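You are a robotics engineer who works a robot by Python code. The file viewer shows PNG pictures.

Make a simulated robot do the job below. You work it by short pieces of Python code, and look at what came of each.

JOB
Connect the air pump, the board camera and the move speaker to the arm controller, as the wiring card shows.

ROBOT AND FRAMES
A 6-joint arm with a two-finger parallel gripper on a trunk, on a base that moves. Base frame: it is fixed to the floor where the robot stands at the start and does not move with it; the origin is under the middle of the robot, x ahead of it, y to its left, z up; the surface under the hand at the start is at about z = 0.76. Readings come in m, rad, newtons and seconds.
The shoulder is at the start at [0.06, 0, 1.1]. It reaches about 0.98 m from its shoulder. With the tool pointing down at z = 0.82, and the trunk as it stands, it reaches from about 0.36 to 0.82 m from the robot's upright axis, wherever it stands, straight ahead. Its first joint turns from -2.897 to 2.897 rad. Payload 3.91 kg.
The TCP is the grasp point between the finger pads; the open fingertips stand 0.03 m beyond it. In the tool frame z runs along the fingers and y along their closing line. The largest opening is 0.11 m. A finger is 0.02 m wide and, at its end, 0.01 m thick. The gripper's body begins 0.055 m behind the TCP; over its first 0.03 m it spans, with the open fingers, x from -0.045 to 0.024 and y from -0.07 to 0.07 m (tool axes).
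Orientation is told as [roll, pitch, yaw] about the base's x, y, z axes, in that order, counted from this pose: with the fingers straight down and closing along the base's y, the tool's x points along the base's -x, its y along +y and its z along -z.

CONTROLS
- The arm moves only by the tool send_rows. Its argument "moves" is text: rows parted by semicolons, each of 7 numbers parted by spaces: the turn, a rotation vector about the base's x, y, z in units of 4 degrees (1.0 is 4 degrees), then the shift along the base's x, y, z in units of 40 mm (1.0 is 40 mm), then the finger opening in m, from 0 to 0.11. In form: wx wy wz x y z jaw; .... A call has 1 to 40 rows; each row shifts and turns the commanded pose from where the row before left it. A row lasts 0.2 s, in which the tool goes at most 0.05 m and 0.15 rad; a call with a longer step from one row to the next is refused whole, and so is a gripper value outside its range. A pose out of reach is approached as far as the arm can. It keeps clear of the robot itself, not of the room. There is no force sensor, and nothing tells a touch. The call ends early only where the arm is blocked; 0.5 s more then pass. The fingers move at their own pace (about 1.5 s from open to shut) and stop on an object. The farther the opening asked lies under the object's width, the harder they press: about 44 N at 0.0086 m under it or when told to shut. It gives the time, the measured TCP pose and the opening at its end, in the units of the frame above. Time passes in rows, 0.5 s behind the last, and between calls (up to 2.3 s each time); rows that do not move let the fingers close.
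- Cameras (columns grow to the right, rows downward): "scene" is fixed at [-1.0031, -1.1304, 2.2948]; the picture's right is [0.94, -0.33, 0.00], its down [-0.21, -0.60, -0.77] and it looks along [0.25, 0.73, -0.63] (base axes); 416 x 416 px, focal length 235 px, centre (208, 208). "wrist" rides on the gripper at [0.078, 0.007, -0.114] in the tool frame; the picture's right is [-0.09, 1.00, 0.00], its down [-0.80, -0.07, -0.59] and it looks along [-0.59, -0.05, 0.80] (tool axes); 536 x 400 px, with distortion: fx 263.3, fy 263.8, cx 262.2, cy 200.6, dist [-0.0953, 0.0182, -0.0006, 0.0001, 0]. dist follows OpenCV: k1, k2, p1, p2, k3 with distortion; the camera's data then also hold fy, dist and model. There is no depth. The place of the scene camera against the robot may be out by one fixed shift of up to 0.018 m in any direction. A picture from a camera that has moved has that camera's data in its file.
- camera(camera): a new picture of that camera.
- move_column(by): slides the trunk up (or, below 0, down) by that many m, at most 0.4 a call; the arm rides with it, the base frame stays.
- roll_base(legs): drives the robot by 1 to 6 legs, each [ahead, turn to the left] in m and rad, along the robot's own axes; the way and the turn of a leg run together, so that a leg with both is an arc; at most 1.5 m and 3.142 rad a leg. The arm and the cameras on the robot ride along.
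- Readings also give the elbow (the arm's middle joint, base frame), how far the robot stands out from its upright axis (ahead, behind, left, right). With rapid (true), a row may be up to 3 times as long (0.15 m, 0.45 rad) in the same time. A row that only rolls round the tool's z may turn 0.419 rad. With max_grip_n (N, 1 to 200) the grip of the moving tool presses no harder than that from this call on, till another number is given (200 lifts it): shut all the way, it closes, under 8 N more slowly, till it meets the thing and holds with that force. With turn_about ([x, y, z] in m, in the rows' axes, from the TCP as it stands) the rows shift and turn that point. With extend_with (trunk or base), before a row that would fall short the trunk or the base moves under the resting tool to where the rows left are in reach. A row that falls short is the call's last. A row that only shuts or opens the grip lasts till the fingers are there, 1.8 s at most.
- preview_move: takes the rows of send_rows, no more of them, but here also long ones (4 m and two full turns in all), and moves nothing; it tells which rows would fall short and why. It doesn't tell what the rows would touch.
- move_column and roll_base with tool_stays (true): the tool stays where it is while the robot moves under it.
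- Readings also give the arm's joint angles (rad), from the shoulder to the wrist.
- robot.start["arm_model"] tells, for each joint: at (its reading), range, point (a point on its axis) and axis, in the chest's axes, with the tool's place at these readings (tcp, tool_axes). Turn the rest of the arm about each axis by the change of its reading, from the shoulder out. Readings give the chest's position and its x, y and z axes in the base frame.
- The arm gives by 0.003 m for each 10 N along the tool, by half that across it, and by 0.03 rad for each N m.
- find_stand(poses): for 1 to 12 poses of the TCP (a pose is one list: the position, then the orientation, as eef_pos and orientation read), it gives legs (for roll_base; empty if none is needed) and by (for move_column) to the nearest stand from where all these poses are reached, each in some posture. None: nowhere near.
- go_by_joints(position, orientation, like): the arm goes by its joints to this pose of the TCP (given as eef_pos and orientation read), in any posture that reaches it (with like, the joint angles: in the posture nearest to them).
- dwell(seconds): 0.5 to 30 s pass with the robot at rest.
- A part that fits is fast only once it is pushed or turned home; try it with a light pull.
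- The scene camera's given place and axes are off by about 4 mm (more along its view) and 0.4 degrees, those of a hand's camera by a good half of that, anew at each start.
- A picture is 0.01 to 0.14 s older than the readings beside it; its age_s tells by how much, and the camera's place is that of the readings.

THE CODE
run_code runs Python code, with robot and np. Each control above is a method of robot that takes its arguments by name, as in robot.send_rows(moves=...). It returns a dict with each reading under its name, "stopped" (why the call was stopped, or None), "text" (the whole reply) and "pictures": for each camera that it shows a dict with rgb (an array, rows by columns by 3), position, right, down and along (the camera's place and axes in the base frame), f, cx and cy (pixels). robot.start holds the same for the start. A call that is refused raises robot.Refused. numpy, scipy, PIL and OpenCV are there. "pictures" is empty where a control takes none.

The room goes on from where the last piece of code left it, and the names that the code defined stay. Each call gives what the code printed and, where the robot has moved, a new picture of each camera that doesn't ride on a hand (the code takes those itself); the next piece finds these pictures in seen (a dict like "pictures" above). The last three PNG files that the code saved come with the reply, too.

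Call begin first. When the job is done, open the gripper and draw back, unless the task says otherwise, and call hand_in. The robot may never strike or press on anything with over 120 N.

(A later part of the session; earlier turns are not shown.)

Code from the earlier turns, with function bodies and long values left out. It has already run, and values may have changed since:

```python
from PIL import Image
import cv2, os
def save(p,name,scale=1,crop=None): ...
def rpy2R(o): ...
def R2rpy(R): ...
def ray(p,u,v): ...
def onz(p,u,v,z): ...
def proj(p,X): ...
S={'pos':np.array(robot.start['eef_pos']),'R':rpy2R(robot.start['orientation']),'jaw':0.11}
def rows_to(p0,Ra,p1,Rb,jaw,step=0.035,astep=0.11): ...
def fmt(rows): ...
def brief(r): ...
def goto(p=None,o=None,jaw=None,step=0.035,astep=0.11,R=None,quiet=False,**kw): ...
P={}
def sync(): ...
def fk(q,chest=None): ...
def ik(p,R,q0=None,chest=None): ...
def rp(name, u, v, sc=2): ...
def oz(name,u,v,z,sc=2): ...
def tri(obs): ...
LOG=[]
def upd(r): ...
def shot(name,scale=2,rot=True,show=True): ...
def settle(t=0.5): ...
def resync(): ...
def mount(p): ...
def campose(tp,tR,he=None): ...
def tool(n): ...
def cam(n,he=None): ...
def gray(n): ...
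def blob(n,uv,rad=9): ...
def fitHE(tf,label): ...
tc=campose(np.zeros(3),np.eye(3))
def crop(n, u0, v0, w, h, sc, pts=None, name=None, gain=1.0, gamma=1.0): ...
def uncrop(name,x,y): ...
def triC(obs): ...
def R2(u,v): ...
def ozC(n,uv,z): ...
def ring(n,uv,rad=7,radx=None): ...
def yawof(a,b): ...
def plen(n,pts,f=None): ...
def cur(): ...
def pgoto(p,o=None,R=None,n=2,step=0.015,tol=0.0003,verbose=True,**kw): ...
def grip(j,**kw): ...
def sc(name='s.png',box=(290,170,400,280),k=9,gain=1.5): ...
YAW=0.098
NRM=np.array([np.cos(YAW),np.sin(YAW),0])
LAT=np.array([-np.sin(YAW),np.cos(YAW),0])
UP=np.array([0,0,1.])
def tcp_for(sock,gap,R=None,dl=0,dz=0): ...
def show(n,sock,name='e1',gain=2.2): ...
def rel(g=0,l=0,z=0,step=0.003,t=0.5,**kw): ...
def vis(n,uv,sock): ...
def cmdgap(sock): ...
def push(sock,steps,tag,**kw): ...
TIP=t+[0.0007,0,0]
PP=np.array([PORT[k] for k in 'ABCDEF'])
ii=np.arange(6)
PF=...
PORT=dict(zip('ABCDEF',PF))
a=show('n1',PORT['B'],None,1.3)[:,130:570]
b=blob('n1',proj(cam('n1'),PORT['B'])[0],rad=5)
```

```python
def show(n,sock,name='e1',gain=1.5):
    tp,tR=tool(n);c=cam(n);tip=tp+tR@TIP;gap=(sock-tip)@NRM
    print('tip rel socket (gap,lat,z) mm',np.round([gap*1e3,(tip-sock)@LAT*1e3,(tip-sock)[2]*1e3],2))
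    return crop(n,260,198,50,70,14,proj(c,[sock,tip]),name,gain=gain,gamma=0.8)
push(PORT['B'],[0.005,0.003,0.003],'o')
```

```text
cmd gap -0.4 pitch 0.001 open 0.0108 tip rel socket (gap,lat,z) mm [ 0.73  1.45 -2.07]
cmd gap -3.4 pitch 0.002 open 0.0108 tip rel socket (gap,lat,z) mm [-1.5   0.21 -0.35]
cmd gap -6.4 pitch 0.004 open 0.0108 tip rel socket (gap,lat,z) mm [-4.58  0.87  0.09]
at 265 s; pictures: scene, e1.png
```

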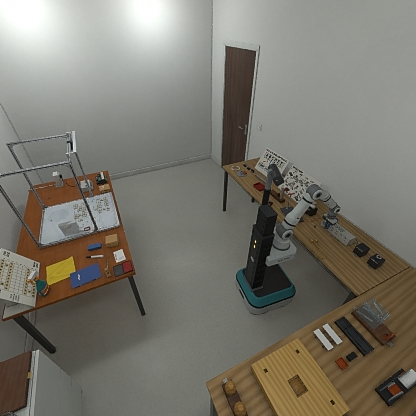

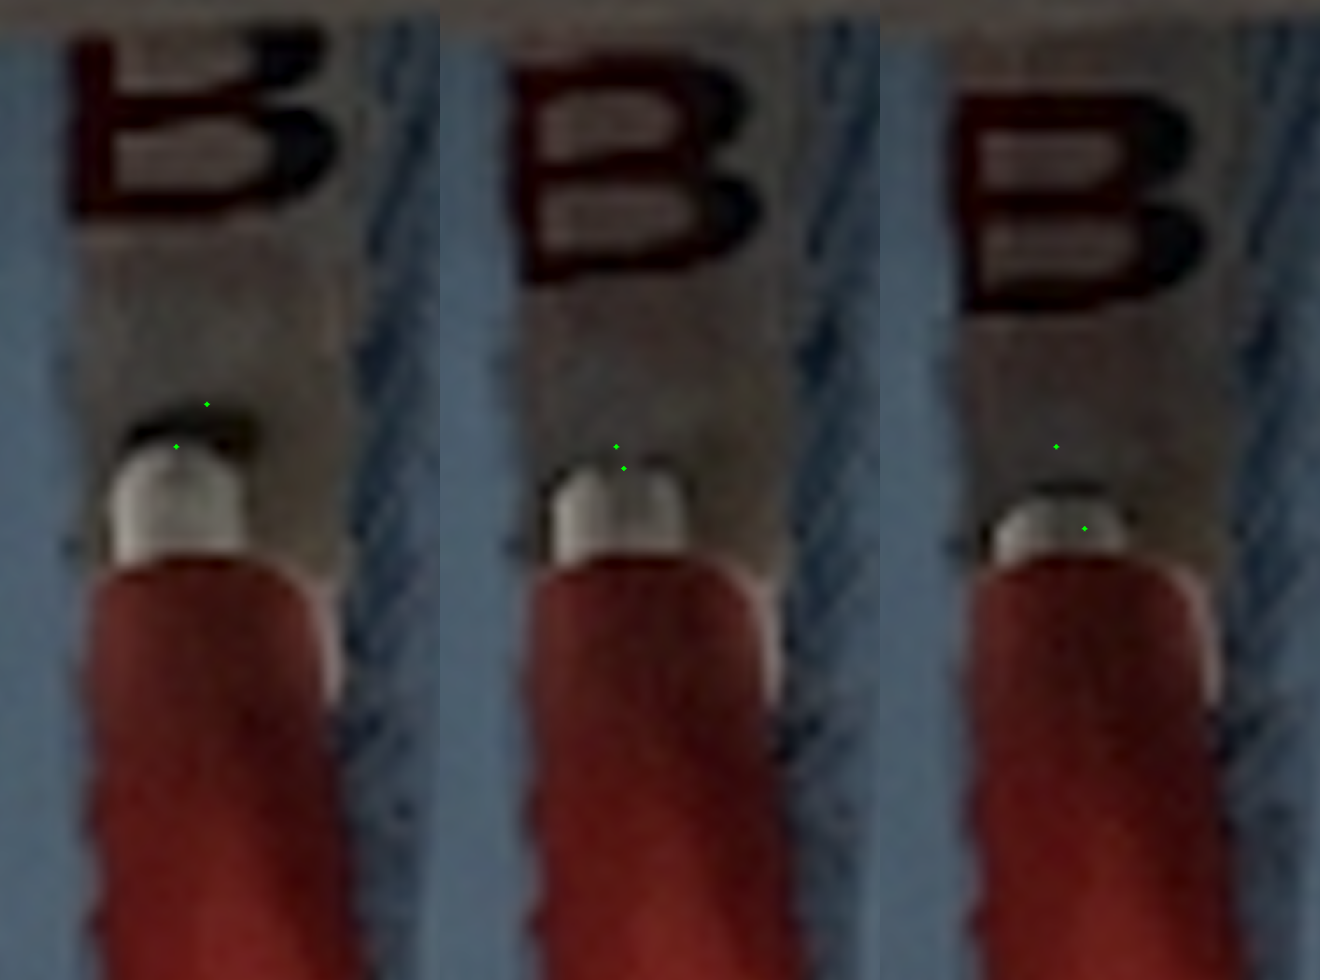

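```python
push(PORT['B'],[0.006,0.002,0.0015],'p')
```

```text
cmd gap -12.4 pitch 0.009 open 0.0108 tip rel socket (gap,lat,z) mm [-9.31  1.84 -0.22]
cmd gap -14.4 pitch 0.013 open 0.0108 tip rel socket (gap,lat,z) mm [-9.58  1.33 -0.29]
cmd gap -15.9 pitch 0.020 open 0.0108 tip rel socket (gap,lat,z) mm [-9.45  1.51 -0.59]
at 269 s; pictures: scene, e1.png
```

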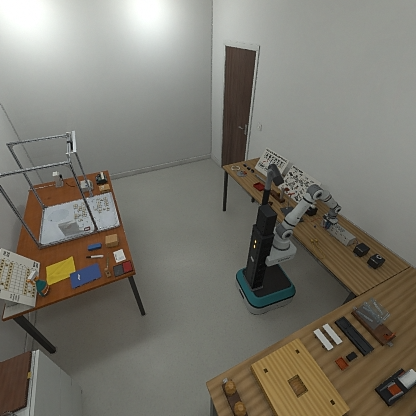

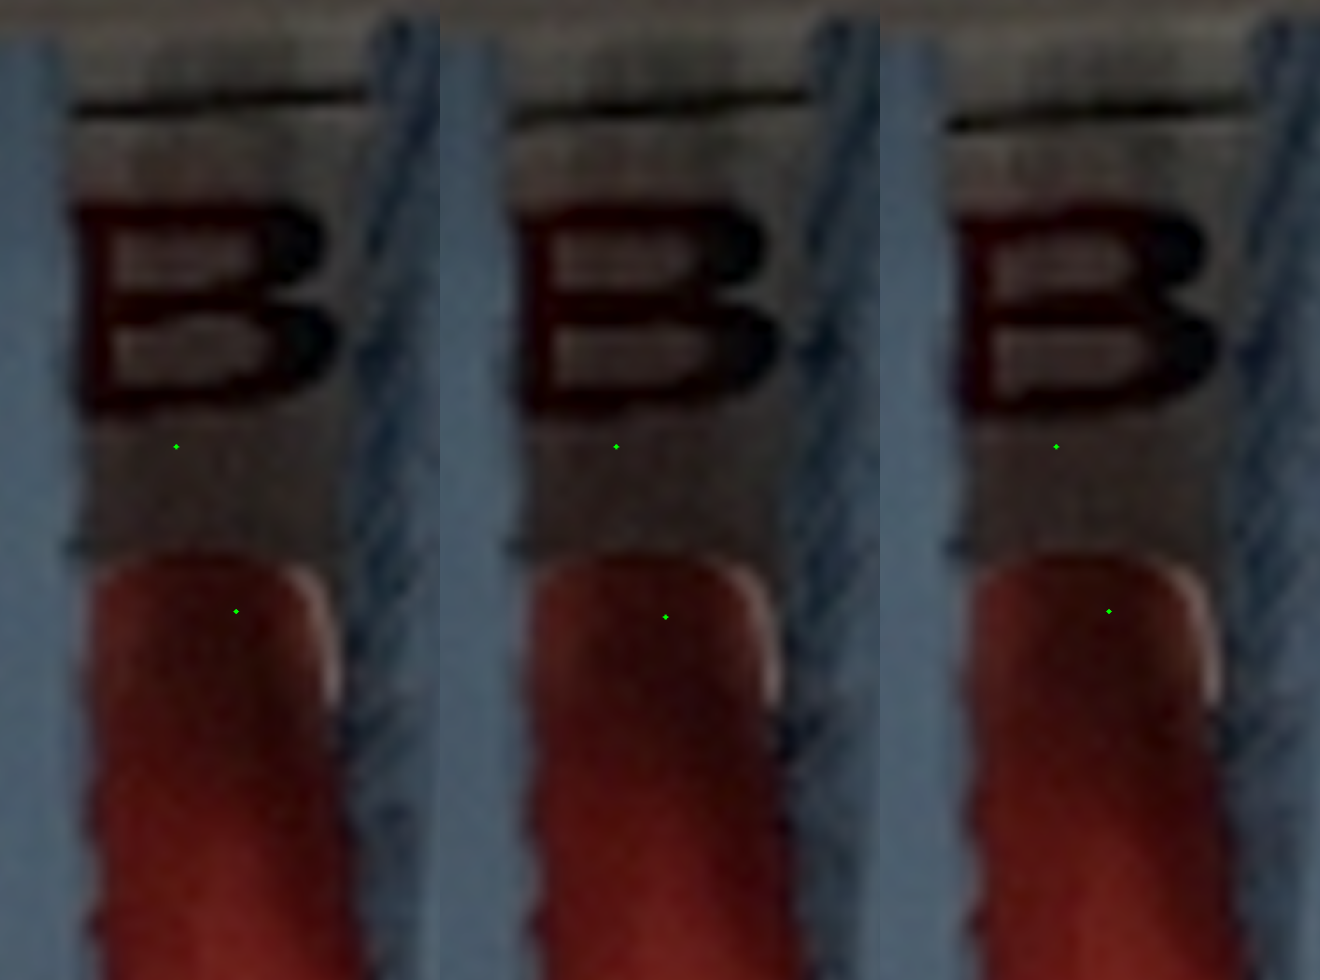

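```python
push(PORT['B'],[-0.006,-0.002,0.004],'q')
rel(-0.002,step=0.001)
grip(0.03)
goto(S['pos']+[0,0,0.045]-0.003*NRM,step=0.008);settle();shot('q9')
```

```text
cmd gap -9.9 pitch 0.004 open 0.0108 tip rel socket (gap,lat,z) mm [-9.01  0.83  0.74]
cmd gap -7.9 pitch -0.002 open 0.0108 tip rel socket (gap,lat,z) mm [-8.82  1.25  0.29]
cmd gap -11.9 pitch 0.006 open 0.0108 tip rel socket (gap,lat,z) mm [-8.65  1.31 -0.25]
opening 0.0299
t 277.1 pos [ 0.5309 -0.0062  0.8714] rpy [0.005 0.002 0.102] open 0.0299 stopped None
at 278 s; pictures: scene, e1.png, q9.png
```

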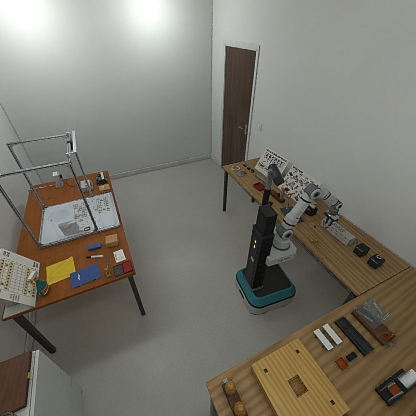

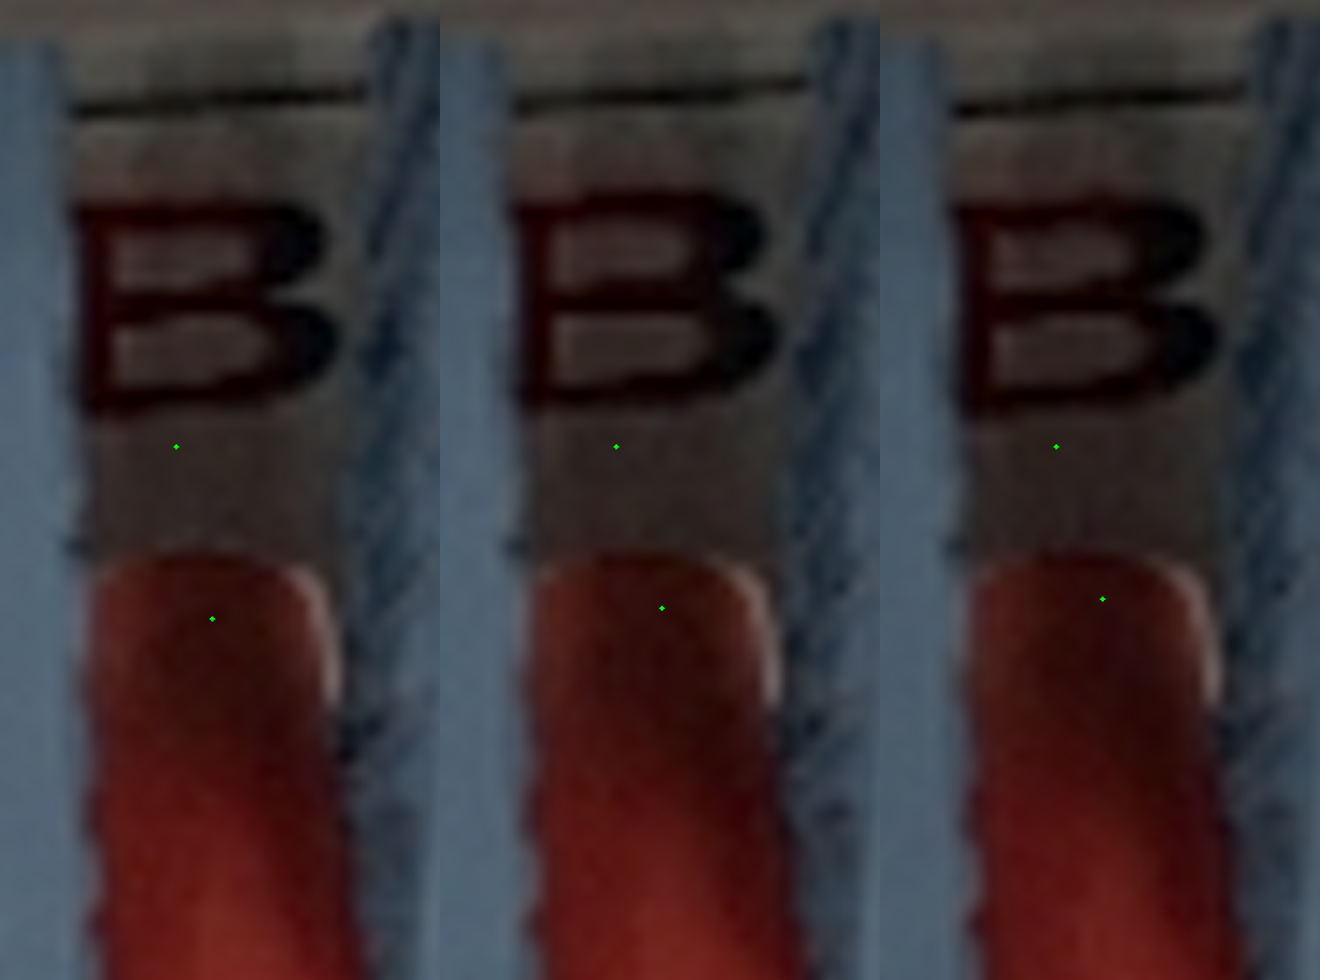

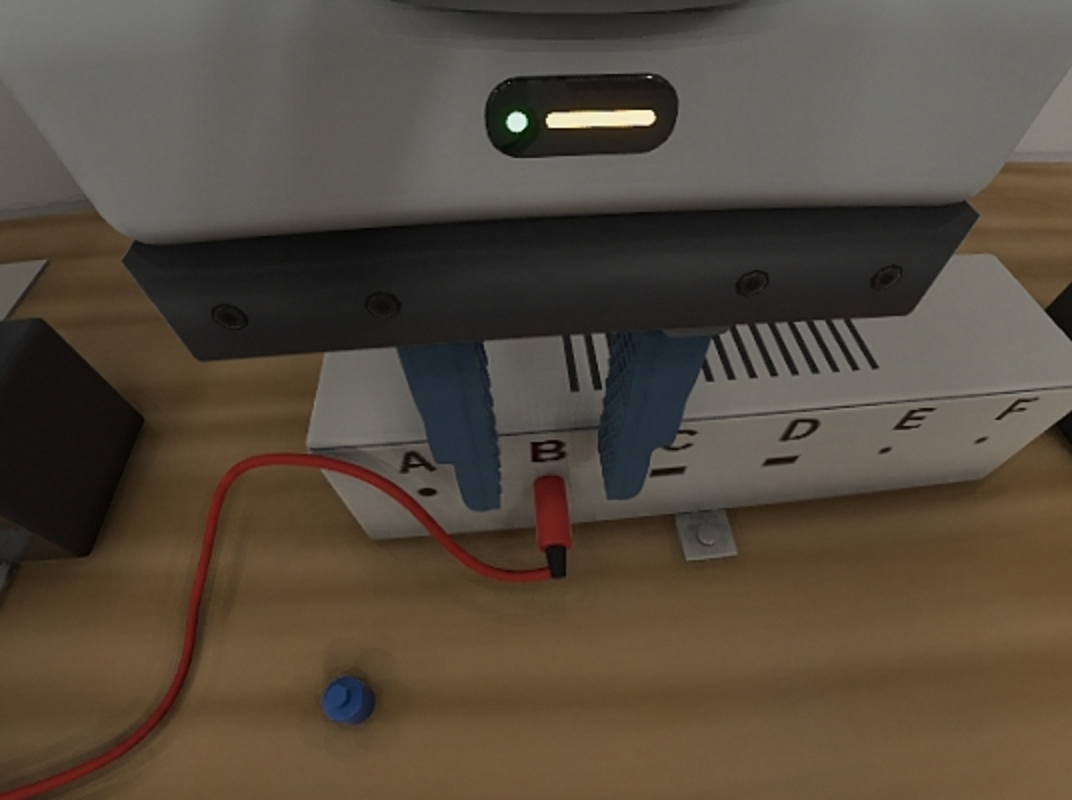

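```python
goto([0.54,0.0,0.95],step=0.02,quiet=True)
goto([0.70,0.10,0.95],[0,0,-1.5],jaw=0.08,step=0.02,quiet=True)
print(ik(np.array([0.72,0.11,0.815]),rpy2R([0,-0.6,-1.55])))
goto([0.72,0.11,0.86],[0,-0.6,-1.55],step=0.015,quiet=True)
goto([0.72,0.11,0.825],step=0.01,quiet=True);r=settle();print(r['text']);shot('r0')
crop('r0',*proj(cam('r0'),[0.728,0.095,0.77])[0],130,90,8,None,'e1',gain=1.8);
```

```text
(array([-0.33  ,  0.9459,  0.    ,  1.082 , -0.5825,  1.3592,  2.0777]), np.float64(9.976090342580742e-10))
time: 285.8
eef_pos: [0.7218, 0.1101, 0.8244]
orientation: [-0.003, -0.599, -1.547]
opening: 0.0796
joint angles: [-0.33, 0.939, 0.0, 1.066, -0.578, 1.377, 2.061]
elbow: [0.3857, 0.1141, 1.1149]
trunk travel left (down, up): [-0.335, 0.275]
robot x, y, heading: [0.0024, -0.004, 0.001]
stands out: [0.777, 0.26, 0.292, 0.263]
chest position: [0.0001, 0.0004, 0.9101]
chest axes: [[1.0, 0.0, -0.0002], [0.0, 1.0, -0.0001], [0.0002, 0.0001, 1.0]]
at 286 s; pictures: scene, r0.png, e1.png
```

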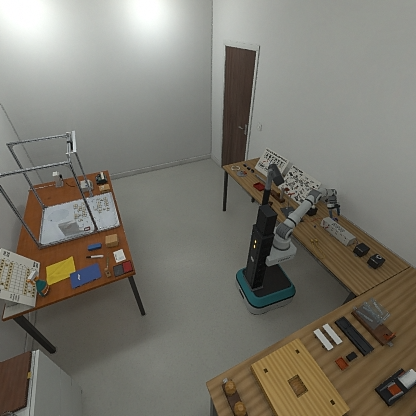

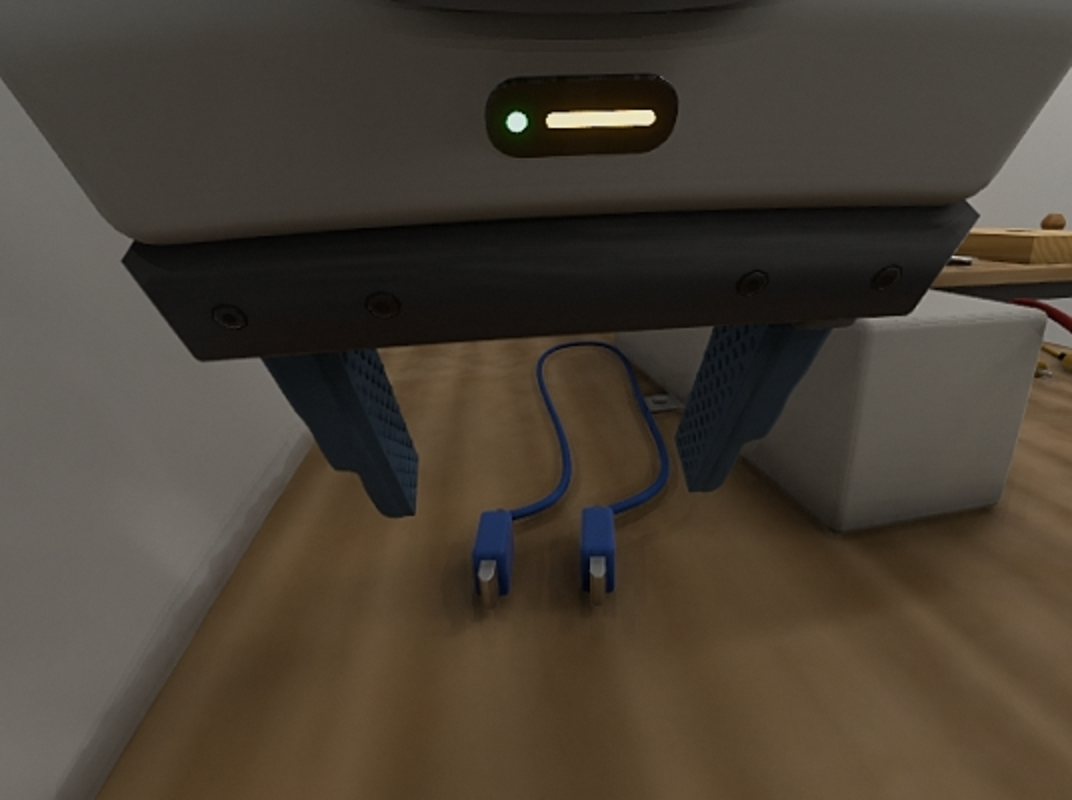

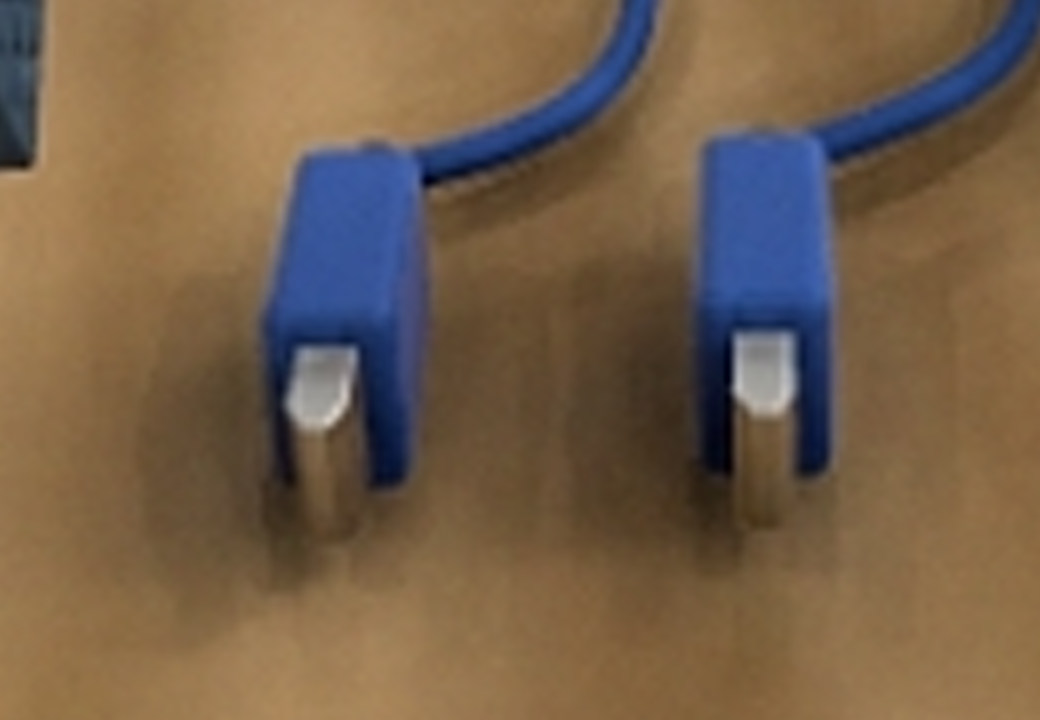

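```python
last=None
for l in LOG:
    c=l['chest position']
    if last is None or np.abs(np.array(c)-last).max()>0.0004:
        print(round(l['time'],1),c,l['trunk travel left (down, up)']);last=np.array(c)
E=np.array([np.array(l['eef_pos'])-fk(l['joint angles'],[0,0,0.91])[0] for l in LOG]);T=np.array([l['time'] for l in LOG])
for t0_ in range(50,290,20):
    m=(T>=t0_)&(T<t0_+20);print(t0_,m.sum(),(E[m].mean(0)*1e3).round(2),(E[m].std(0)*1e3).round(2))
```

```text
43.0 [-0.0002, 0.0009, 1.0013] [-0.425, 0.185]
45.0 [0.0, -0.0007, 0.9136] [-0.335, 0.275]
113.2 [0.0002, 0.0001, 0.9112] [-0.335, 0.275]
147.0 [-0.0003, 0.0001, 0.9112] [-0.335, 0.275]
147.7 [-0.0008, -0.0006, 0.9108] [-0.335, 0.275]
153.5 [-0.0013, -0.0007, 0.9108] [-0.335, 0.275]
154.8 [-0.0003, -0.0006, 0.9108] [-0.335, 0.275]
155.3 [-0.0005, -0.0006, 0.9093] [-0.335, 0.275]
158.6 [-0.001, -0.0006, 0.9093] [-0.335, 0.275]
159.4 [-0.0006, -0.0005, 0.9093] [-0.335, 0.275]
262.7 [-0.001, -0.0007, 0.9093] [-0.335, 0.275]
264.3 [-0.0004, 0.0003, 0.91] [-0.335, 0.275]
268.5 [-0.001, -0.0, 0.9103] [-0.335, 0.275]
270.3 [-0.0004, 0.0002, 0.9101] [-0.335, 0.275]
275.0 [0.0001, 0.0003, 0.9101] [-0.335, 0.275]
50 17 [ 0.14 -0.11  2.2 ] [0.51 0.59 0.76]
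70 19 [ 0.28 -0.03  2.05] [0.49 0.47 0.97]
90 22 [-0.03  0.41  2.4 ] [0.79 1.23 0.97]
110 8 [ 0.86 -0.27  0.4 ] [0.58 0.54 1.46]
130 22 [-0.08 -0.22  0.08] [0.72 0.63 0.63]
150 24 [ 0.18 -0.26 -0.16] [0.55 0.51 0.6 ]
170 16 [ 0.12 -0.1  -0.57] [0.93 0.49 0.44]
190 20 [-0.01  0.12 -0.13] [0.44 0.97 0.66]
210 13 [-0.04  0.   -0.68] [0.32 0.39 0.66]
230 11 [ 0.01 -0.31 -0.27] [0.44 0.87 0.61]
250 22 [-0.03 -0.1  -0.21] [0.6  0.42 0.54]
270 17 [ 0.09  0.11 -0.64] [0.4  0.59 0.58]
at 286 s; pictures: none, as the robot has not moved
```

```python
def boxpts(c,yaw,L,W,H):  # c: centre of body's front face; plug axis along yaw
    a=np.array([np.cos(yaw),np.sin(yaw),0]);l=np.array([-np.sin(yaw),np.cos(yaw),0])
    return np.array([c-a*i*L+l*j*W/2+UP*k*H/2 for i in(0,1) for j in(-1,1) for k in(-1,1)])
def bluemask(n):
    im=P[n]['rgb'].astype(float);return (im[...,2]-im[...,0])/(im.sum(2)+1)
for nm,uv in dict(b2_topL=(697,305),b2_topR=(832,303),b2_botL=(703,476),b2_botR=(832,474)).items():
    o,d=ray(cam('r0'),*uncrop('e1',*uv));print(nm,o+d*(0.1005-o[1])/d[1])
M4=proj(cam('d4'),[0.72,0.09,0.77])[0];crop('d4',*M4,130,110,8,None,'e4',gain=1.6)
for nm,uv,z in [('b2 top front far',(420,465),.778),('b2 top front near',(405,560),.778),('b2 top rear far',(694,500),.778),('b2 top rear near',(682,595),.778),('b2 bot front',(408,630),.7605),('b2 bot rear',(672,664),.7605),('b1 top front far',(487,98),.778),('b1 top rear far',(735,126),.778),('b1 bot front',(474,260),.7605),('b1 bot rear',(714,290),.7605)]:
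    print(nm,ozC('d4',uncrop('e4',*uv),z))
os.remove('e4.png')
goto([0.72,0.11,0.88],step=0.015,quiet=True)
goto([0.72,0.09,0.92],[0,0,-1.55],step=0.015,quiet=True)
goto([0.72,0.09,0.92],[0,0,0],jaw=0.0,quiet=True,max_grip_n=10)
goto([0.728,0.085,0.90],[0,0,1.54],quiet=True);settle()
pgoto([0.728,0.085,0.83],[0,0,1.54],n=1);shot('r1')
```

```text
b2_topL [0.7141 0.1005 0.778 ]
b2_topR [0.7037 0.1005 0.7772]
b2_botL [0.714  0.1005 0.7616]
b2_botR [0.7037 0.1005 0.7608]
b2 top front far [0.7141 0.0992 0.778 ]
b2 top front near [0.7051 0.1002 0.778 ]
b2 top rear far [0.711  0.0741 0.778 ]
b2 top rear near [0.7022 0.0755 0.778 ]
b2 bot front [0.7043 0.1006 0.7605]
b2 bot rear [0.7014 0.0752 0.7605]
b1 top front far [0.7537 0.0938 0.778 ]
b1 top rear far [0.7507 0.0685 0.778 ]
b1 bot front [0.7442 0.0951 0.7605]
b1 bot rear [0.741  0.0696 0.7605]
at [0.7266 0.0851 0.8293] err mm [-1.44  0.12 -0.68] ang [ 0.002  0.001 -0.001] open 0.0
at 298 s; pictures: scene, r1.png
```

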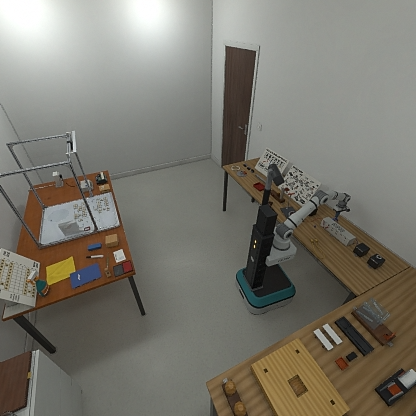

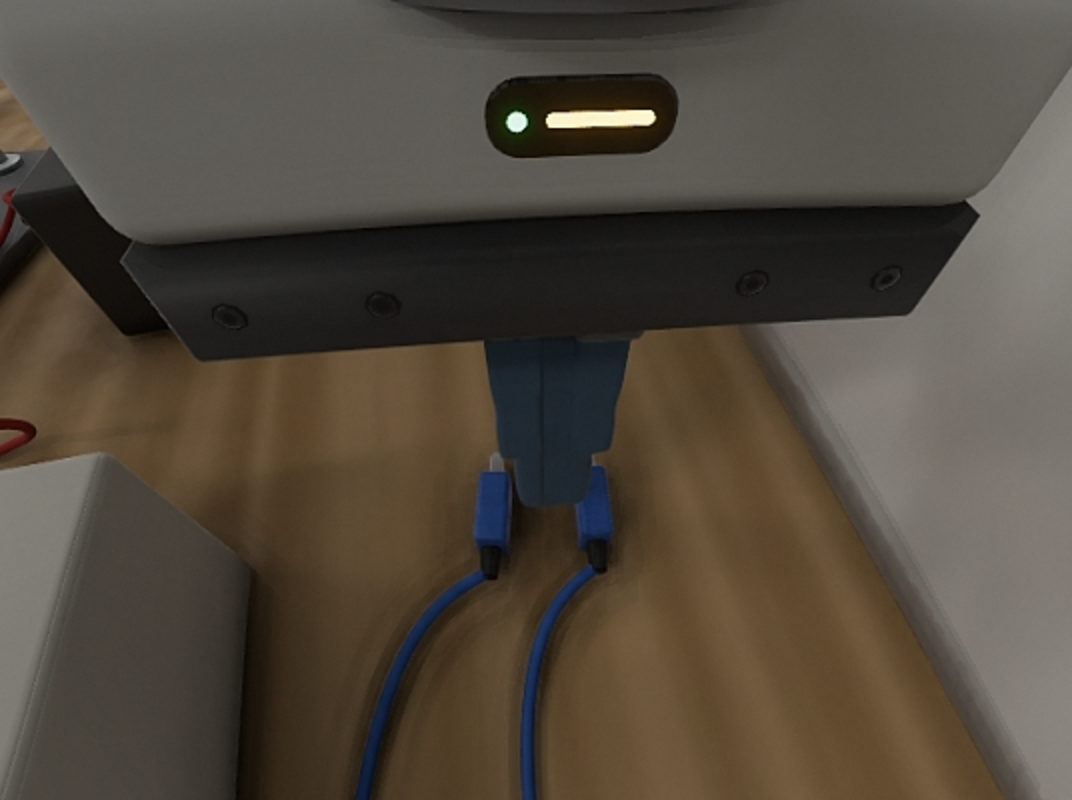

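```python
pd=np.array([np.cos(-0.12),np.sin(-0.12),0])
pgoto([0.7276,0.0846,0.8035],[0,0,1.45],n=1,step=0.006)
goto(S['pos']+0.016*pd,step=0.002,quiet=True);settle();shot('r2',show=False)
goto(S['pos']-0.012*pd+[0,0,0.004],step=0.004,quiet=True);settle();shot('r3',show=False)
Image.fromarray(np.hstack([crop(n,240,150,100,110,6,None,gain=1.8) for n in('r2','r3')])).save('e1.png')
```

```text
at [0.7277 0.084  0.8069] err mm [ 0.09 -0.6   3.44] ang [ 0.002 -0.002  0.006] open 0.0
at 304 s; pictures: scene, e1.png
```

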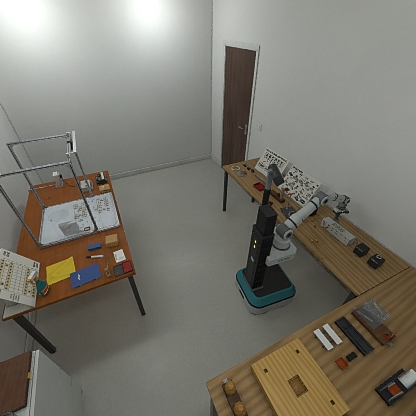

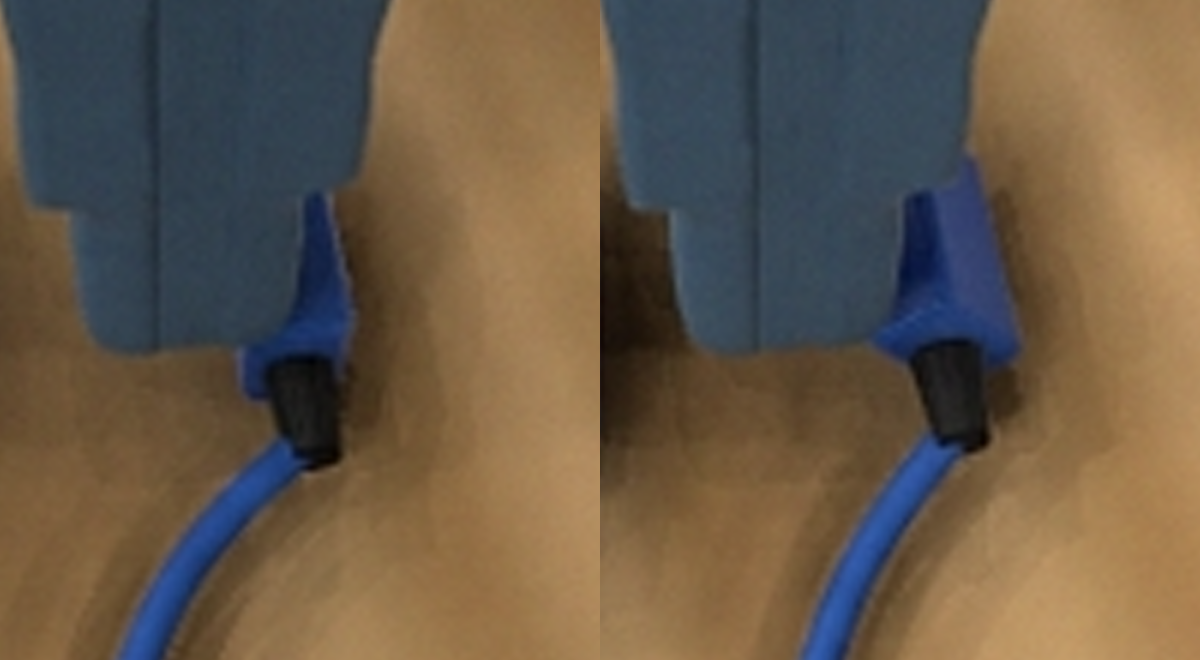

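```python
for l in LOG[-9:]: print(l['time'],l['eef_pos'],fk(l['joint angles'],l['chest position'])[0],l['chest position'],l['joint angles'],l['stopped'])
goto(S['pos']+[-0.004,0,0.025],step=0.003,quiet=True);settle();shot('r4')
```

```text
296.0 [0.7297, 0.0854, 0.9004] [0.73   0.0863 0.9014] [0.0001, 0.0003, 0.9101] [-0.127, 0.78, 0.0, 1.059, 0.002, 1.3, -1.414] None
297.4 [0.726, 0.0853, 0.8293] [0.7266 0.0851 0.8293] [0.0001, 0.0003, 0.9101] [-0.126, 0.826, 0.0, 1.173, 0.002, 1.143, -1.414] None
297.9 [0.726, 0.0853, 0.8296] [0.7266 0.0851 0.8293] [0.0001, 0.0003, 0.9101] [-0.126, 0.826, 0.0, 1.173, 0.002, 1.143, -1.414] None
299.2 [0.7282, 0.0835, 0.8082] [0.7276 0.084  0.8072] [-0.0008, 0.0003, 0.9104] [-0.124, 0.852, 0.0, 1.187, 0.002, 1.1, -1.333] None
299.7 [0.7282, 0.0836, 0.8082] [0.7277 0.084  0.8069] [-0.0007, 0.0003, 0.9101] [-0.124, 0.852, 0.0, 1.187, 0.002, 1.1, -1.333] None
301.6 [0.7426, 0.0831, 0.8074] [0.7429 0.0831 0.8081] [-0.0009, 0.0003, 0.9101] [-0.12, 0.897, 0.0, 1.096, 0.002, 1.15, -1.337] None
302.1 [0.7426, 0.0831, 0.8074] [0.7427 0.0831 0.8074] [-0.0009, 0.0003, 0.9101] [-0.12, 0.897, 0.0, 1.098, 0.002, 1.148, -1.337] None
303.2 [0.7323, 0.084, 0.8084] [0.7322 0.0833 0.8081] [0.0001, 0.0003, 0.91] [-0.122, 0.862, 0.0, 1.164, 0.003, 1.115, -1.333] None
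303.7 [0.7321, 0.0841, 0.8083] [0.732  0.0845 0.8075] [0.0, 0.0003, 0.9101] [-0.124, 0.864, 0.0, 1.162, 0.002, 1.117, -1.333] None
at 306 s; pictures: scene, r4.png
```

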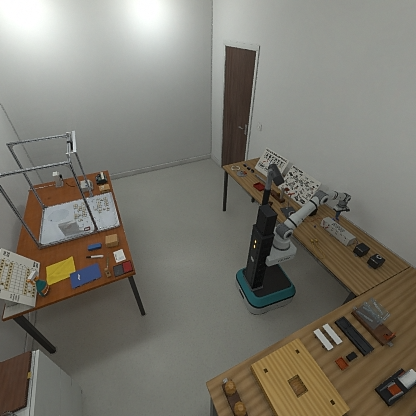

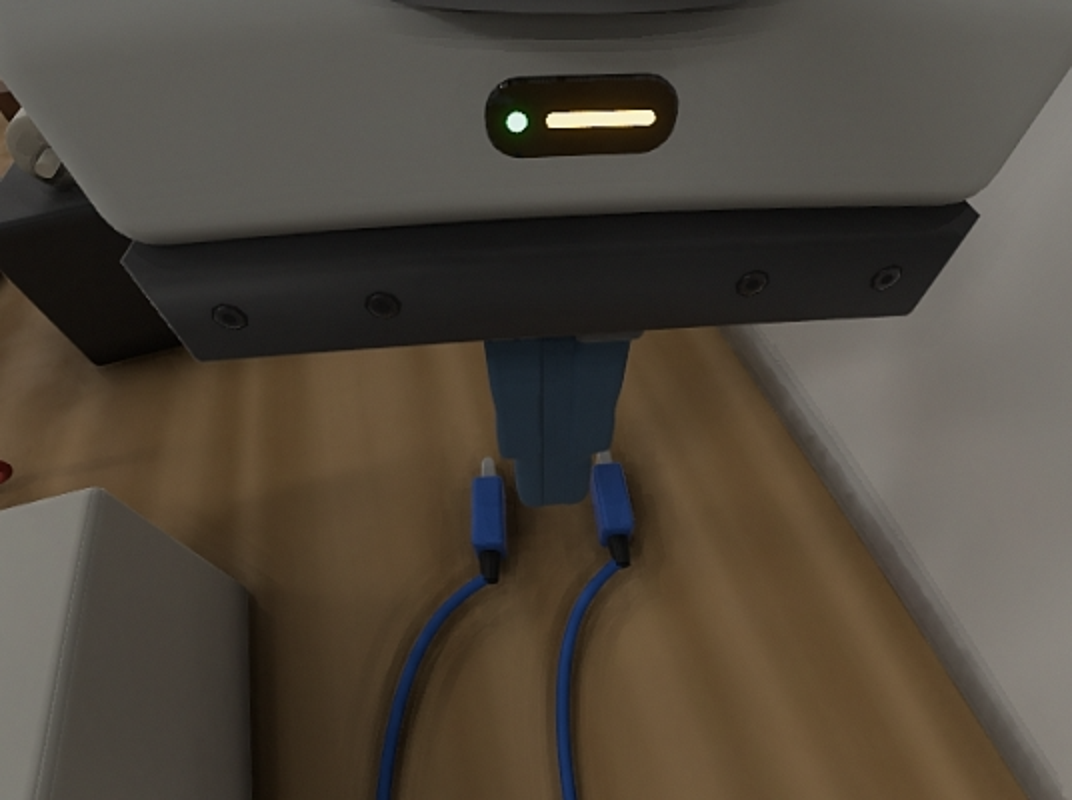

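```python
l=LOG[-1];print(l['time'],l['eef_pos'],cur()[0],S['pos'])
crop('r4',*proj(cam('r4'),[0.73,0.085,0.77])[0],130,110,8,None,'e1',gain=1.8)
for u,v in [(520,503),(584,500),(514,460),(592,455),(499,457),(612,448),(485,340),(630,338)]:
    o,d=ray(tc,*R2(u,v));print((o+d*(0.009-o[0])/d[0]))
```

```text
306.4 [0.7304, 0.0835, 0.8327] [0.7282 0.084  0.8329] [0.7276 0.0841 0.8325]
[0.009  0.0097 0.0277]
[ 0.009  -0.0089  0.0293]
[0.009  0.0103 0.0027]
[ 0.009  -0.0094  0.0033]
[0.009  0.0138 0.0006]
[ 0.009  -0.0142  0.0006]
[ 0.009   0.0134 -0.0415]
[ 0.009  -0.0135 -0.0394]
at 306 s; pictures: e1.png
```

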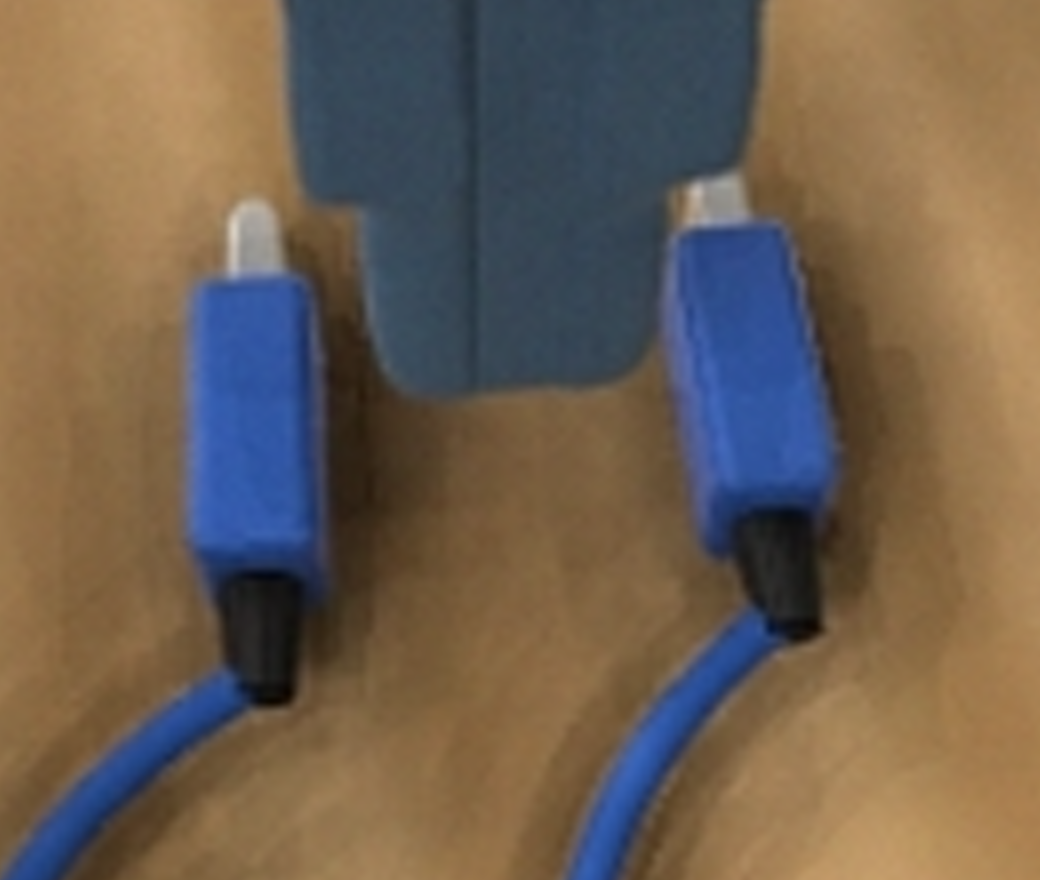

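```python
for nm,uv in dict(b2f=(252,277),b2r=(255,545),b1f=(730,226),b1r=(775,482)).items(): print(nm,ozC('r4',uncrop('e1',*uv),0.7778))
goto([0.731,0.085,0.86],step=0.015,quiet=True)
goto([0.731,0.085,0.86],[0,0,-0.08],quiet=True);settle()
pgoto([0.731,0.0845,0.82],[0,0,-0.08],n=1,step=0.008)
pgoto([0.731,0.0845,0.803],[0,0,-0.08],n=1,step=0.004);print(S['last']['chest position'])
```

```text
b2f [0.7091 0.1017 0.7778]
b2r [0.7058 0.077  0.7778]
b1f [0.7522 0.098  0.7778]
b1r [0.7493 0.0735 0.7778]
at [0.7308 0.0839 0.8201] err mm [-0.22 -0.59  0.06] ang [ 0.    -0.001 -0.004] open 0.0
at [0.7306 0.0853 0.8024] err mm [-0.42  0.75 -0.65] ang [-0.     0.002 -0.002] open 0.0
[0.0001, 0.0003, 0.9101]
at 315 s; pictures: scene
```

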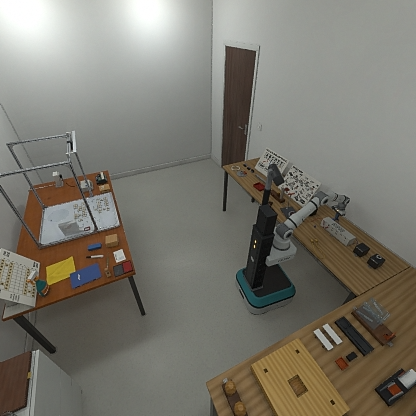

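```python
goto(S['pos']+0.018*pd+[0,0,0.001],step=0.002,quiet=True);settle();shot('r5',show=False);print(cur()[0])
goto(S['pos']-0.012*pd,step=0.003,quiet=True)
goto(S['pos']+[0,0,0.03],step=0.006,quiet=True);grip(0.06);shot('r6')
Image.fromarray(np.hstack([crop(n,255,160,100,110,6,None,gain=1.8) for n in('r5','r6')])).save('e1.png')
```

```text
[0.7487 0.0827 0.8038]
opening 0.0595
at 322 s; pictures: scene, r6.png, e1.png
```

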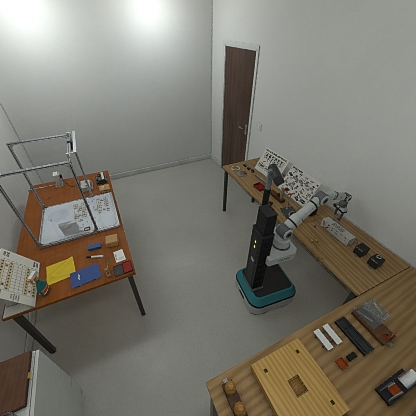

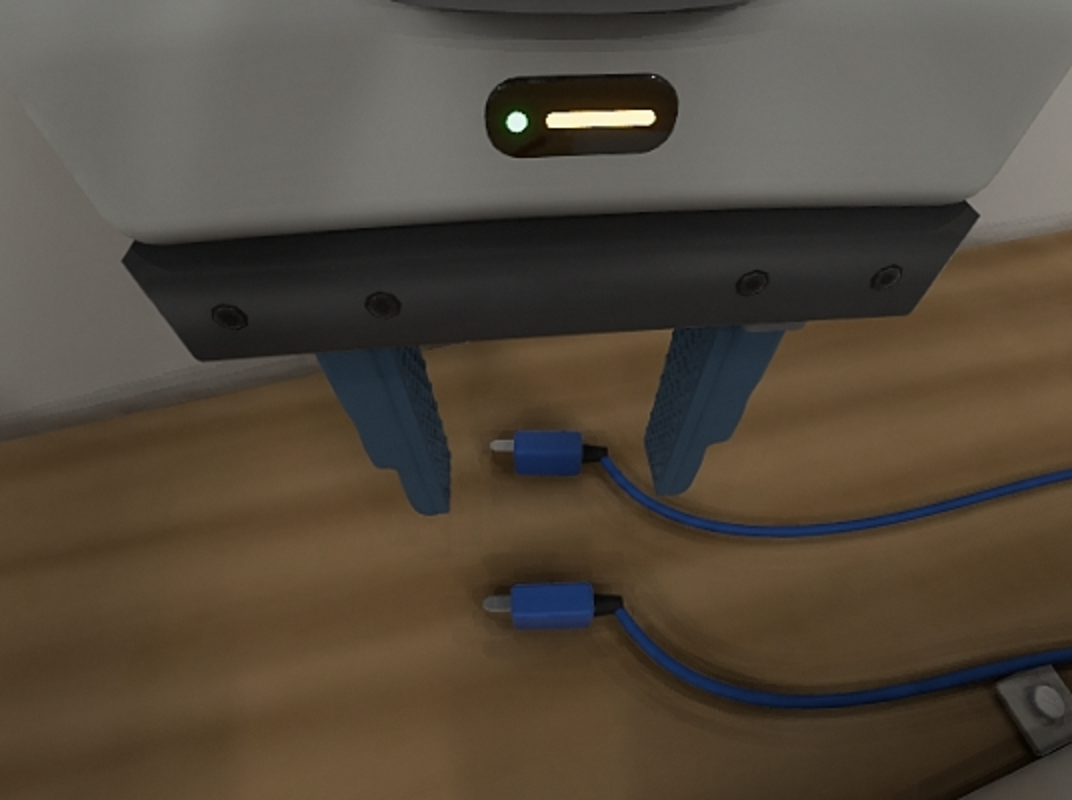

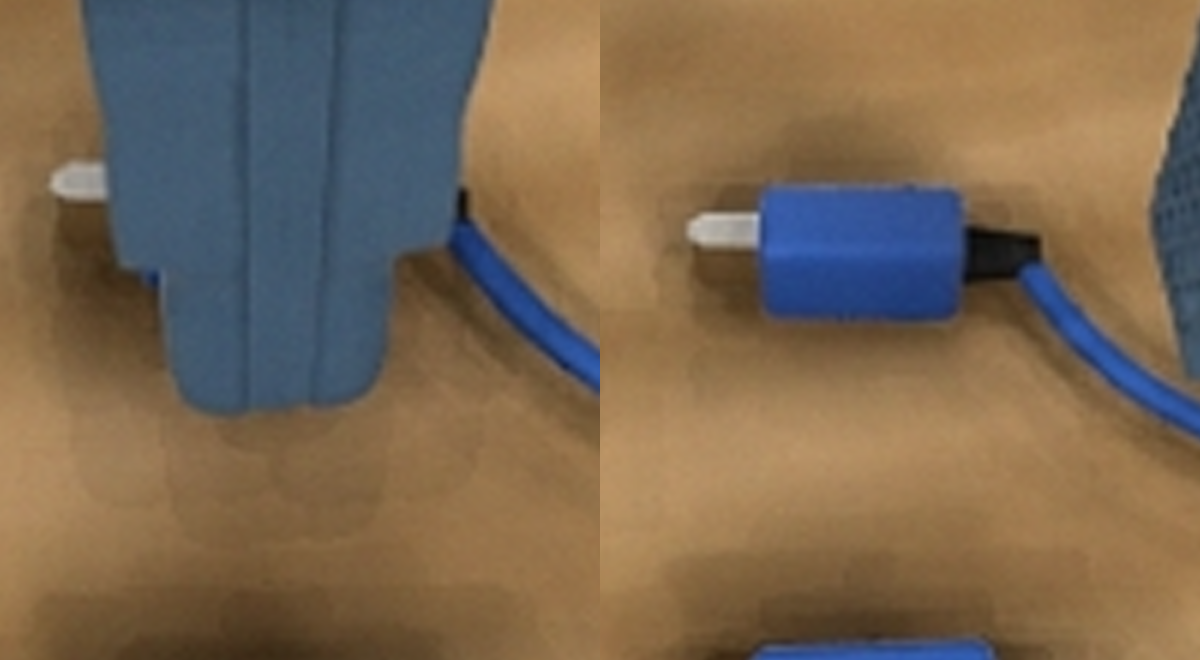

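```python
print([ozC('r6',R2(*uv),0.7778) for uv in[(514,442),(580,442),(512,598),(592,598)]])
goto([0.688,0.091,0.835],[0,0,-0.12],jaw=0.0,quiet=True);grip(0.0)
pgoto([0.688,0.091,0.7955],[0,0,-0.12],n=1,step=0.006)
goto(S['pos']+0.004*pd,step=0.002,quiet=True)
goto(S['pos']+0.013*pd+[0,0,0.008],step=0.002,quiet=True);settle();shot('r7',show=False);print(cur()[0])
goto(S['pos']+[0,0,0.03],step=0.006,quiet=True);grip(0.06);shot('r8')
Image.fromarray(np.hstack([crop(n,255,160,100,110,6,None,gain=1.8) for n in('r7','r8')])).save('e1.png')
```

```text
[array([0.7664, 0.093 , 0.7778]), array([0.7623, 0.0687, 0.7778]), array([0.7098, 0.1013, 0.7778]), array([0.7056, 0.0766, 0.7778])]
opening 0.0257
at [0.6878 0.0906 0.7979] err mm [-0.2  -0.44  2.4 ] ang [0.002 0.002 0.   ] open 0.0003
[0.7037 0.0879 0.8044]
opening 0.0598
at 333 s; pictures: scene, r8.png, e1.png
```

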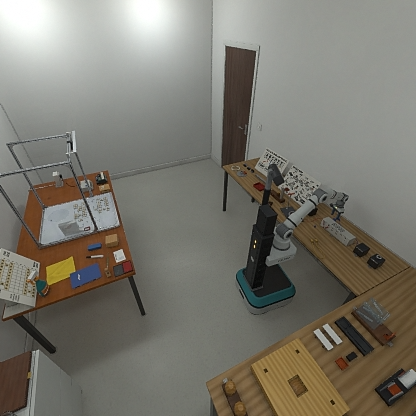

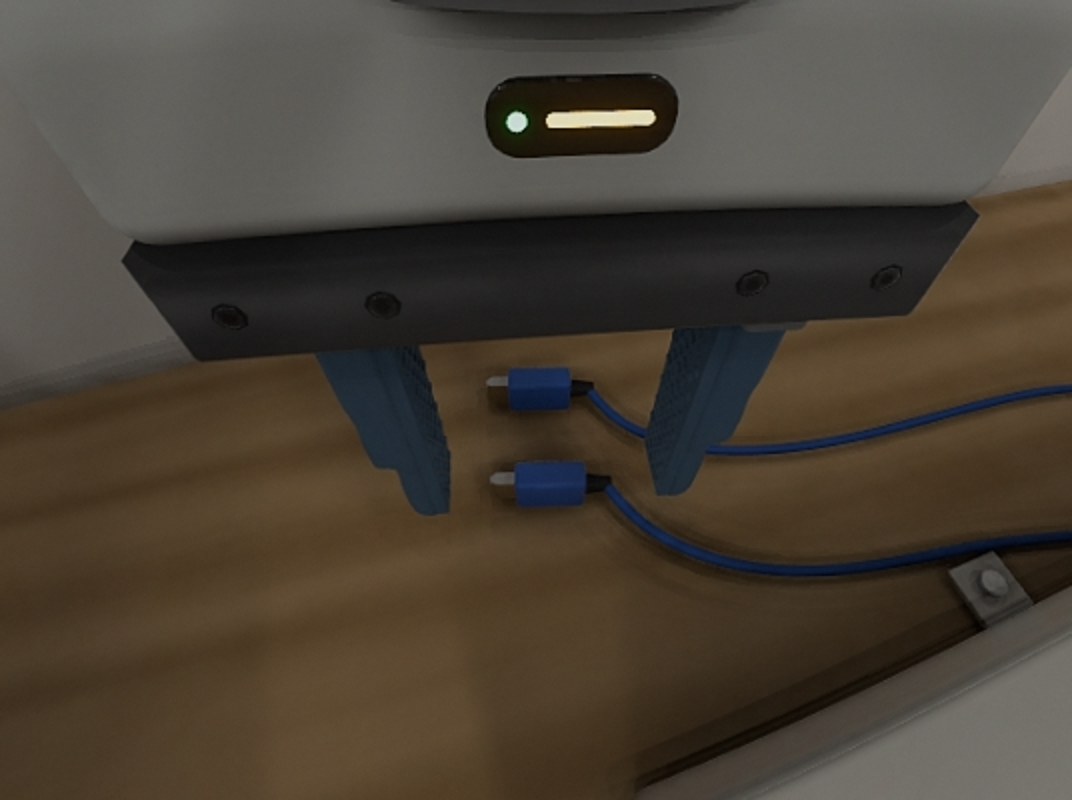

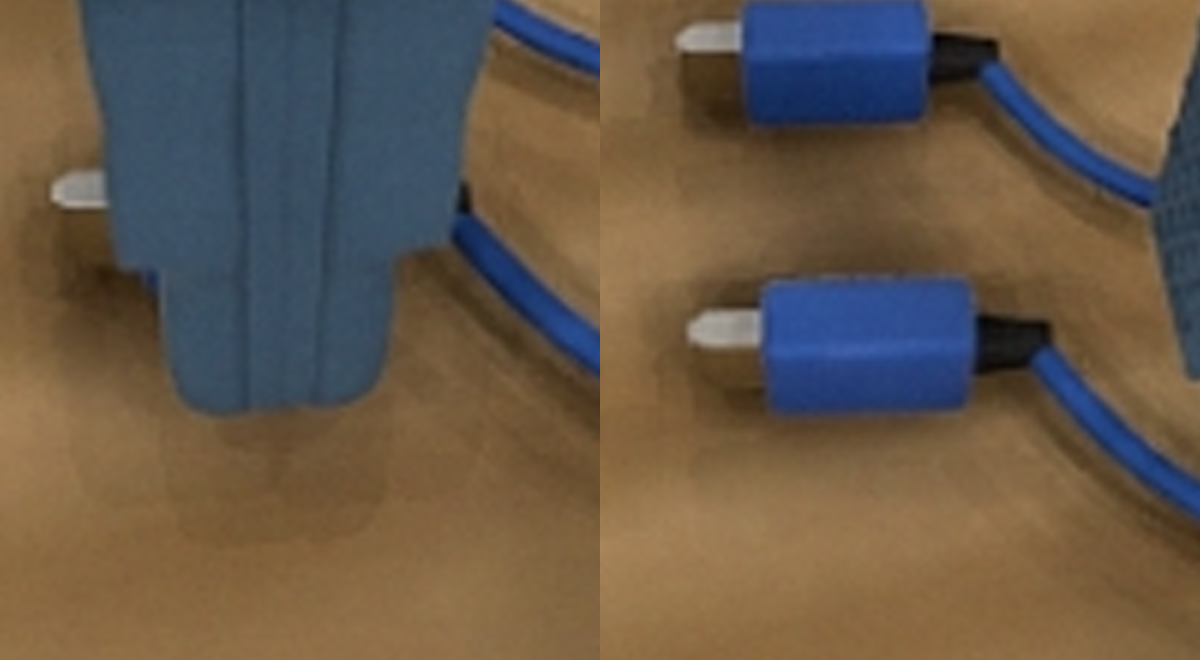

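```python
n='r8'
tipP=ozC(n,uncrop('r8',687-600,328),0.775);endP=ozC(n,uncrop('r8',1052-600,340),0.769)
f=ozC(n,uncrop('r8',764-600,315),0.7778);b=ozC(n,uncrop('r8',975-600,314),0.7778);print(tipP,f,b,endP)
ax=(f-b)/np.linalg.norm(f-b);yw=np.arctan2(ax[1],ax[0])-np.pi/2
C=(tipP+endP)/2;C[0]=((f+b)/2)[0];C[2]=0.769;print(C,yw,np.linalg.norm((tipP-endP)[:2]))
GP=np.array([0,0,0.026])
Rg=rpy2R([0,-0.33,yw])
pgoto(C+[0,0,0.03]-Rg@GP,R=Rg,n=1,step=0.008,jaw=0.058);shot('s0')
pgoto(C+[0,0,0.012]-Rg@GP,R=Rg,n=1,step=0.005);shot('s1')
print(proj(cam('s1'),C))
```

```text
[0.7232 0.1063 0.775 ] [0.7215 0.0969 0.7778] [0.7163 0.0721 0.7778] [0.7152 0.0619 0.769 ]
[0.7189 0.0841 0.769 ] -0.20643772652934667 0.0451261053534495
at [0.7102 0.0866 0.8248] err mm [-0.46  0.84  1.2 ] ang [ 0.001 -0.004  0.009] open 0.0594
at [0.7101 0.0854 0.8044] err mm [-0.54 -0.38 -1.15] ang [ 0.    -0.001 -0.   ] open 0.0594
[[260.3175 151.6542]]
at 338 s; pictures: scene, s0.png, s1.png
```

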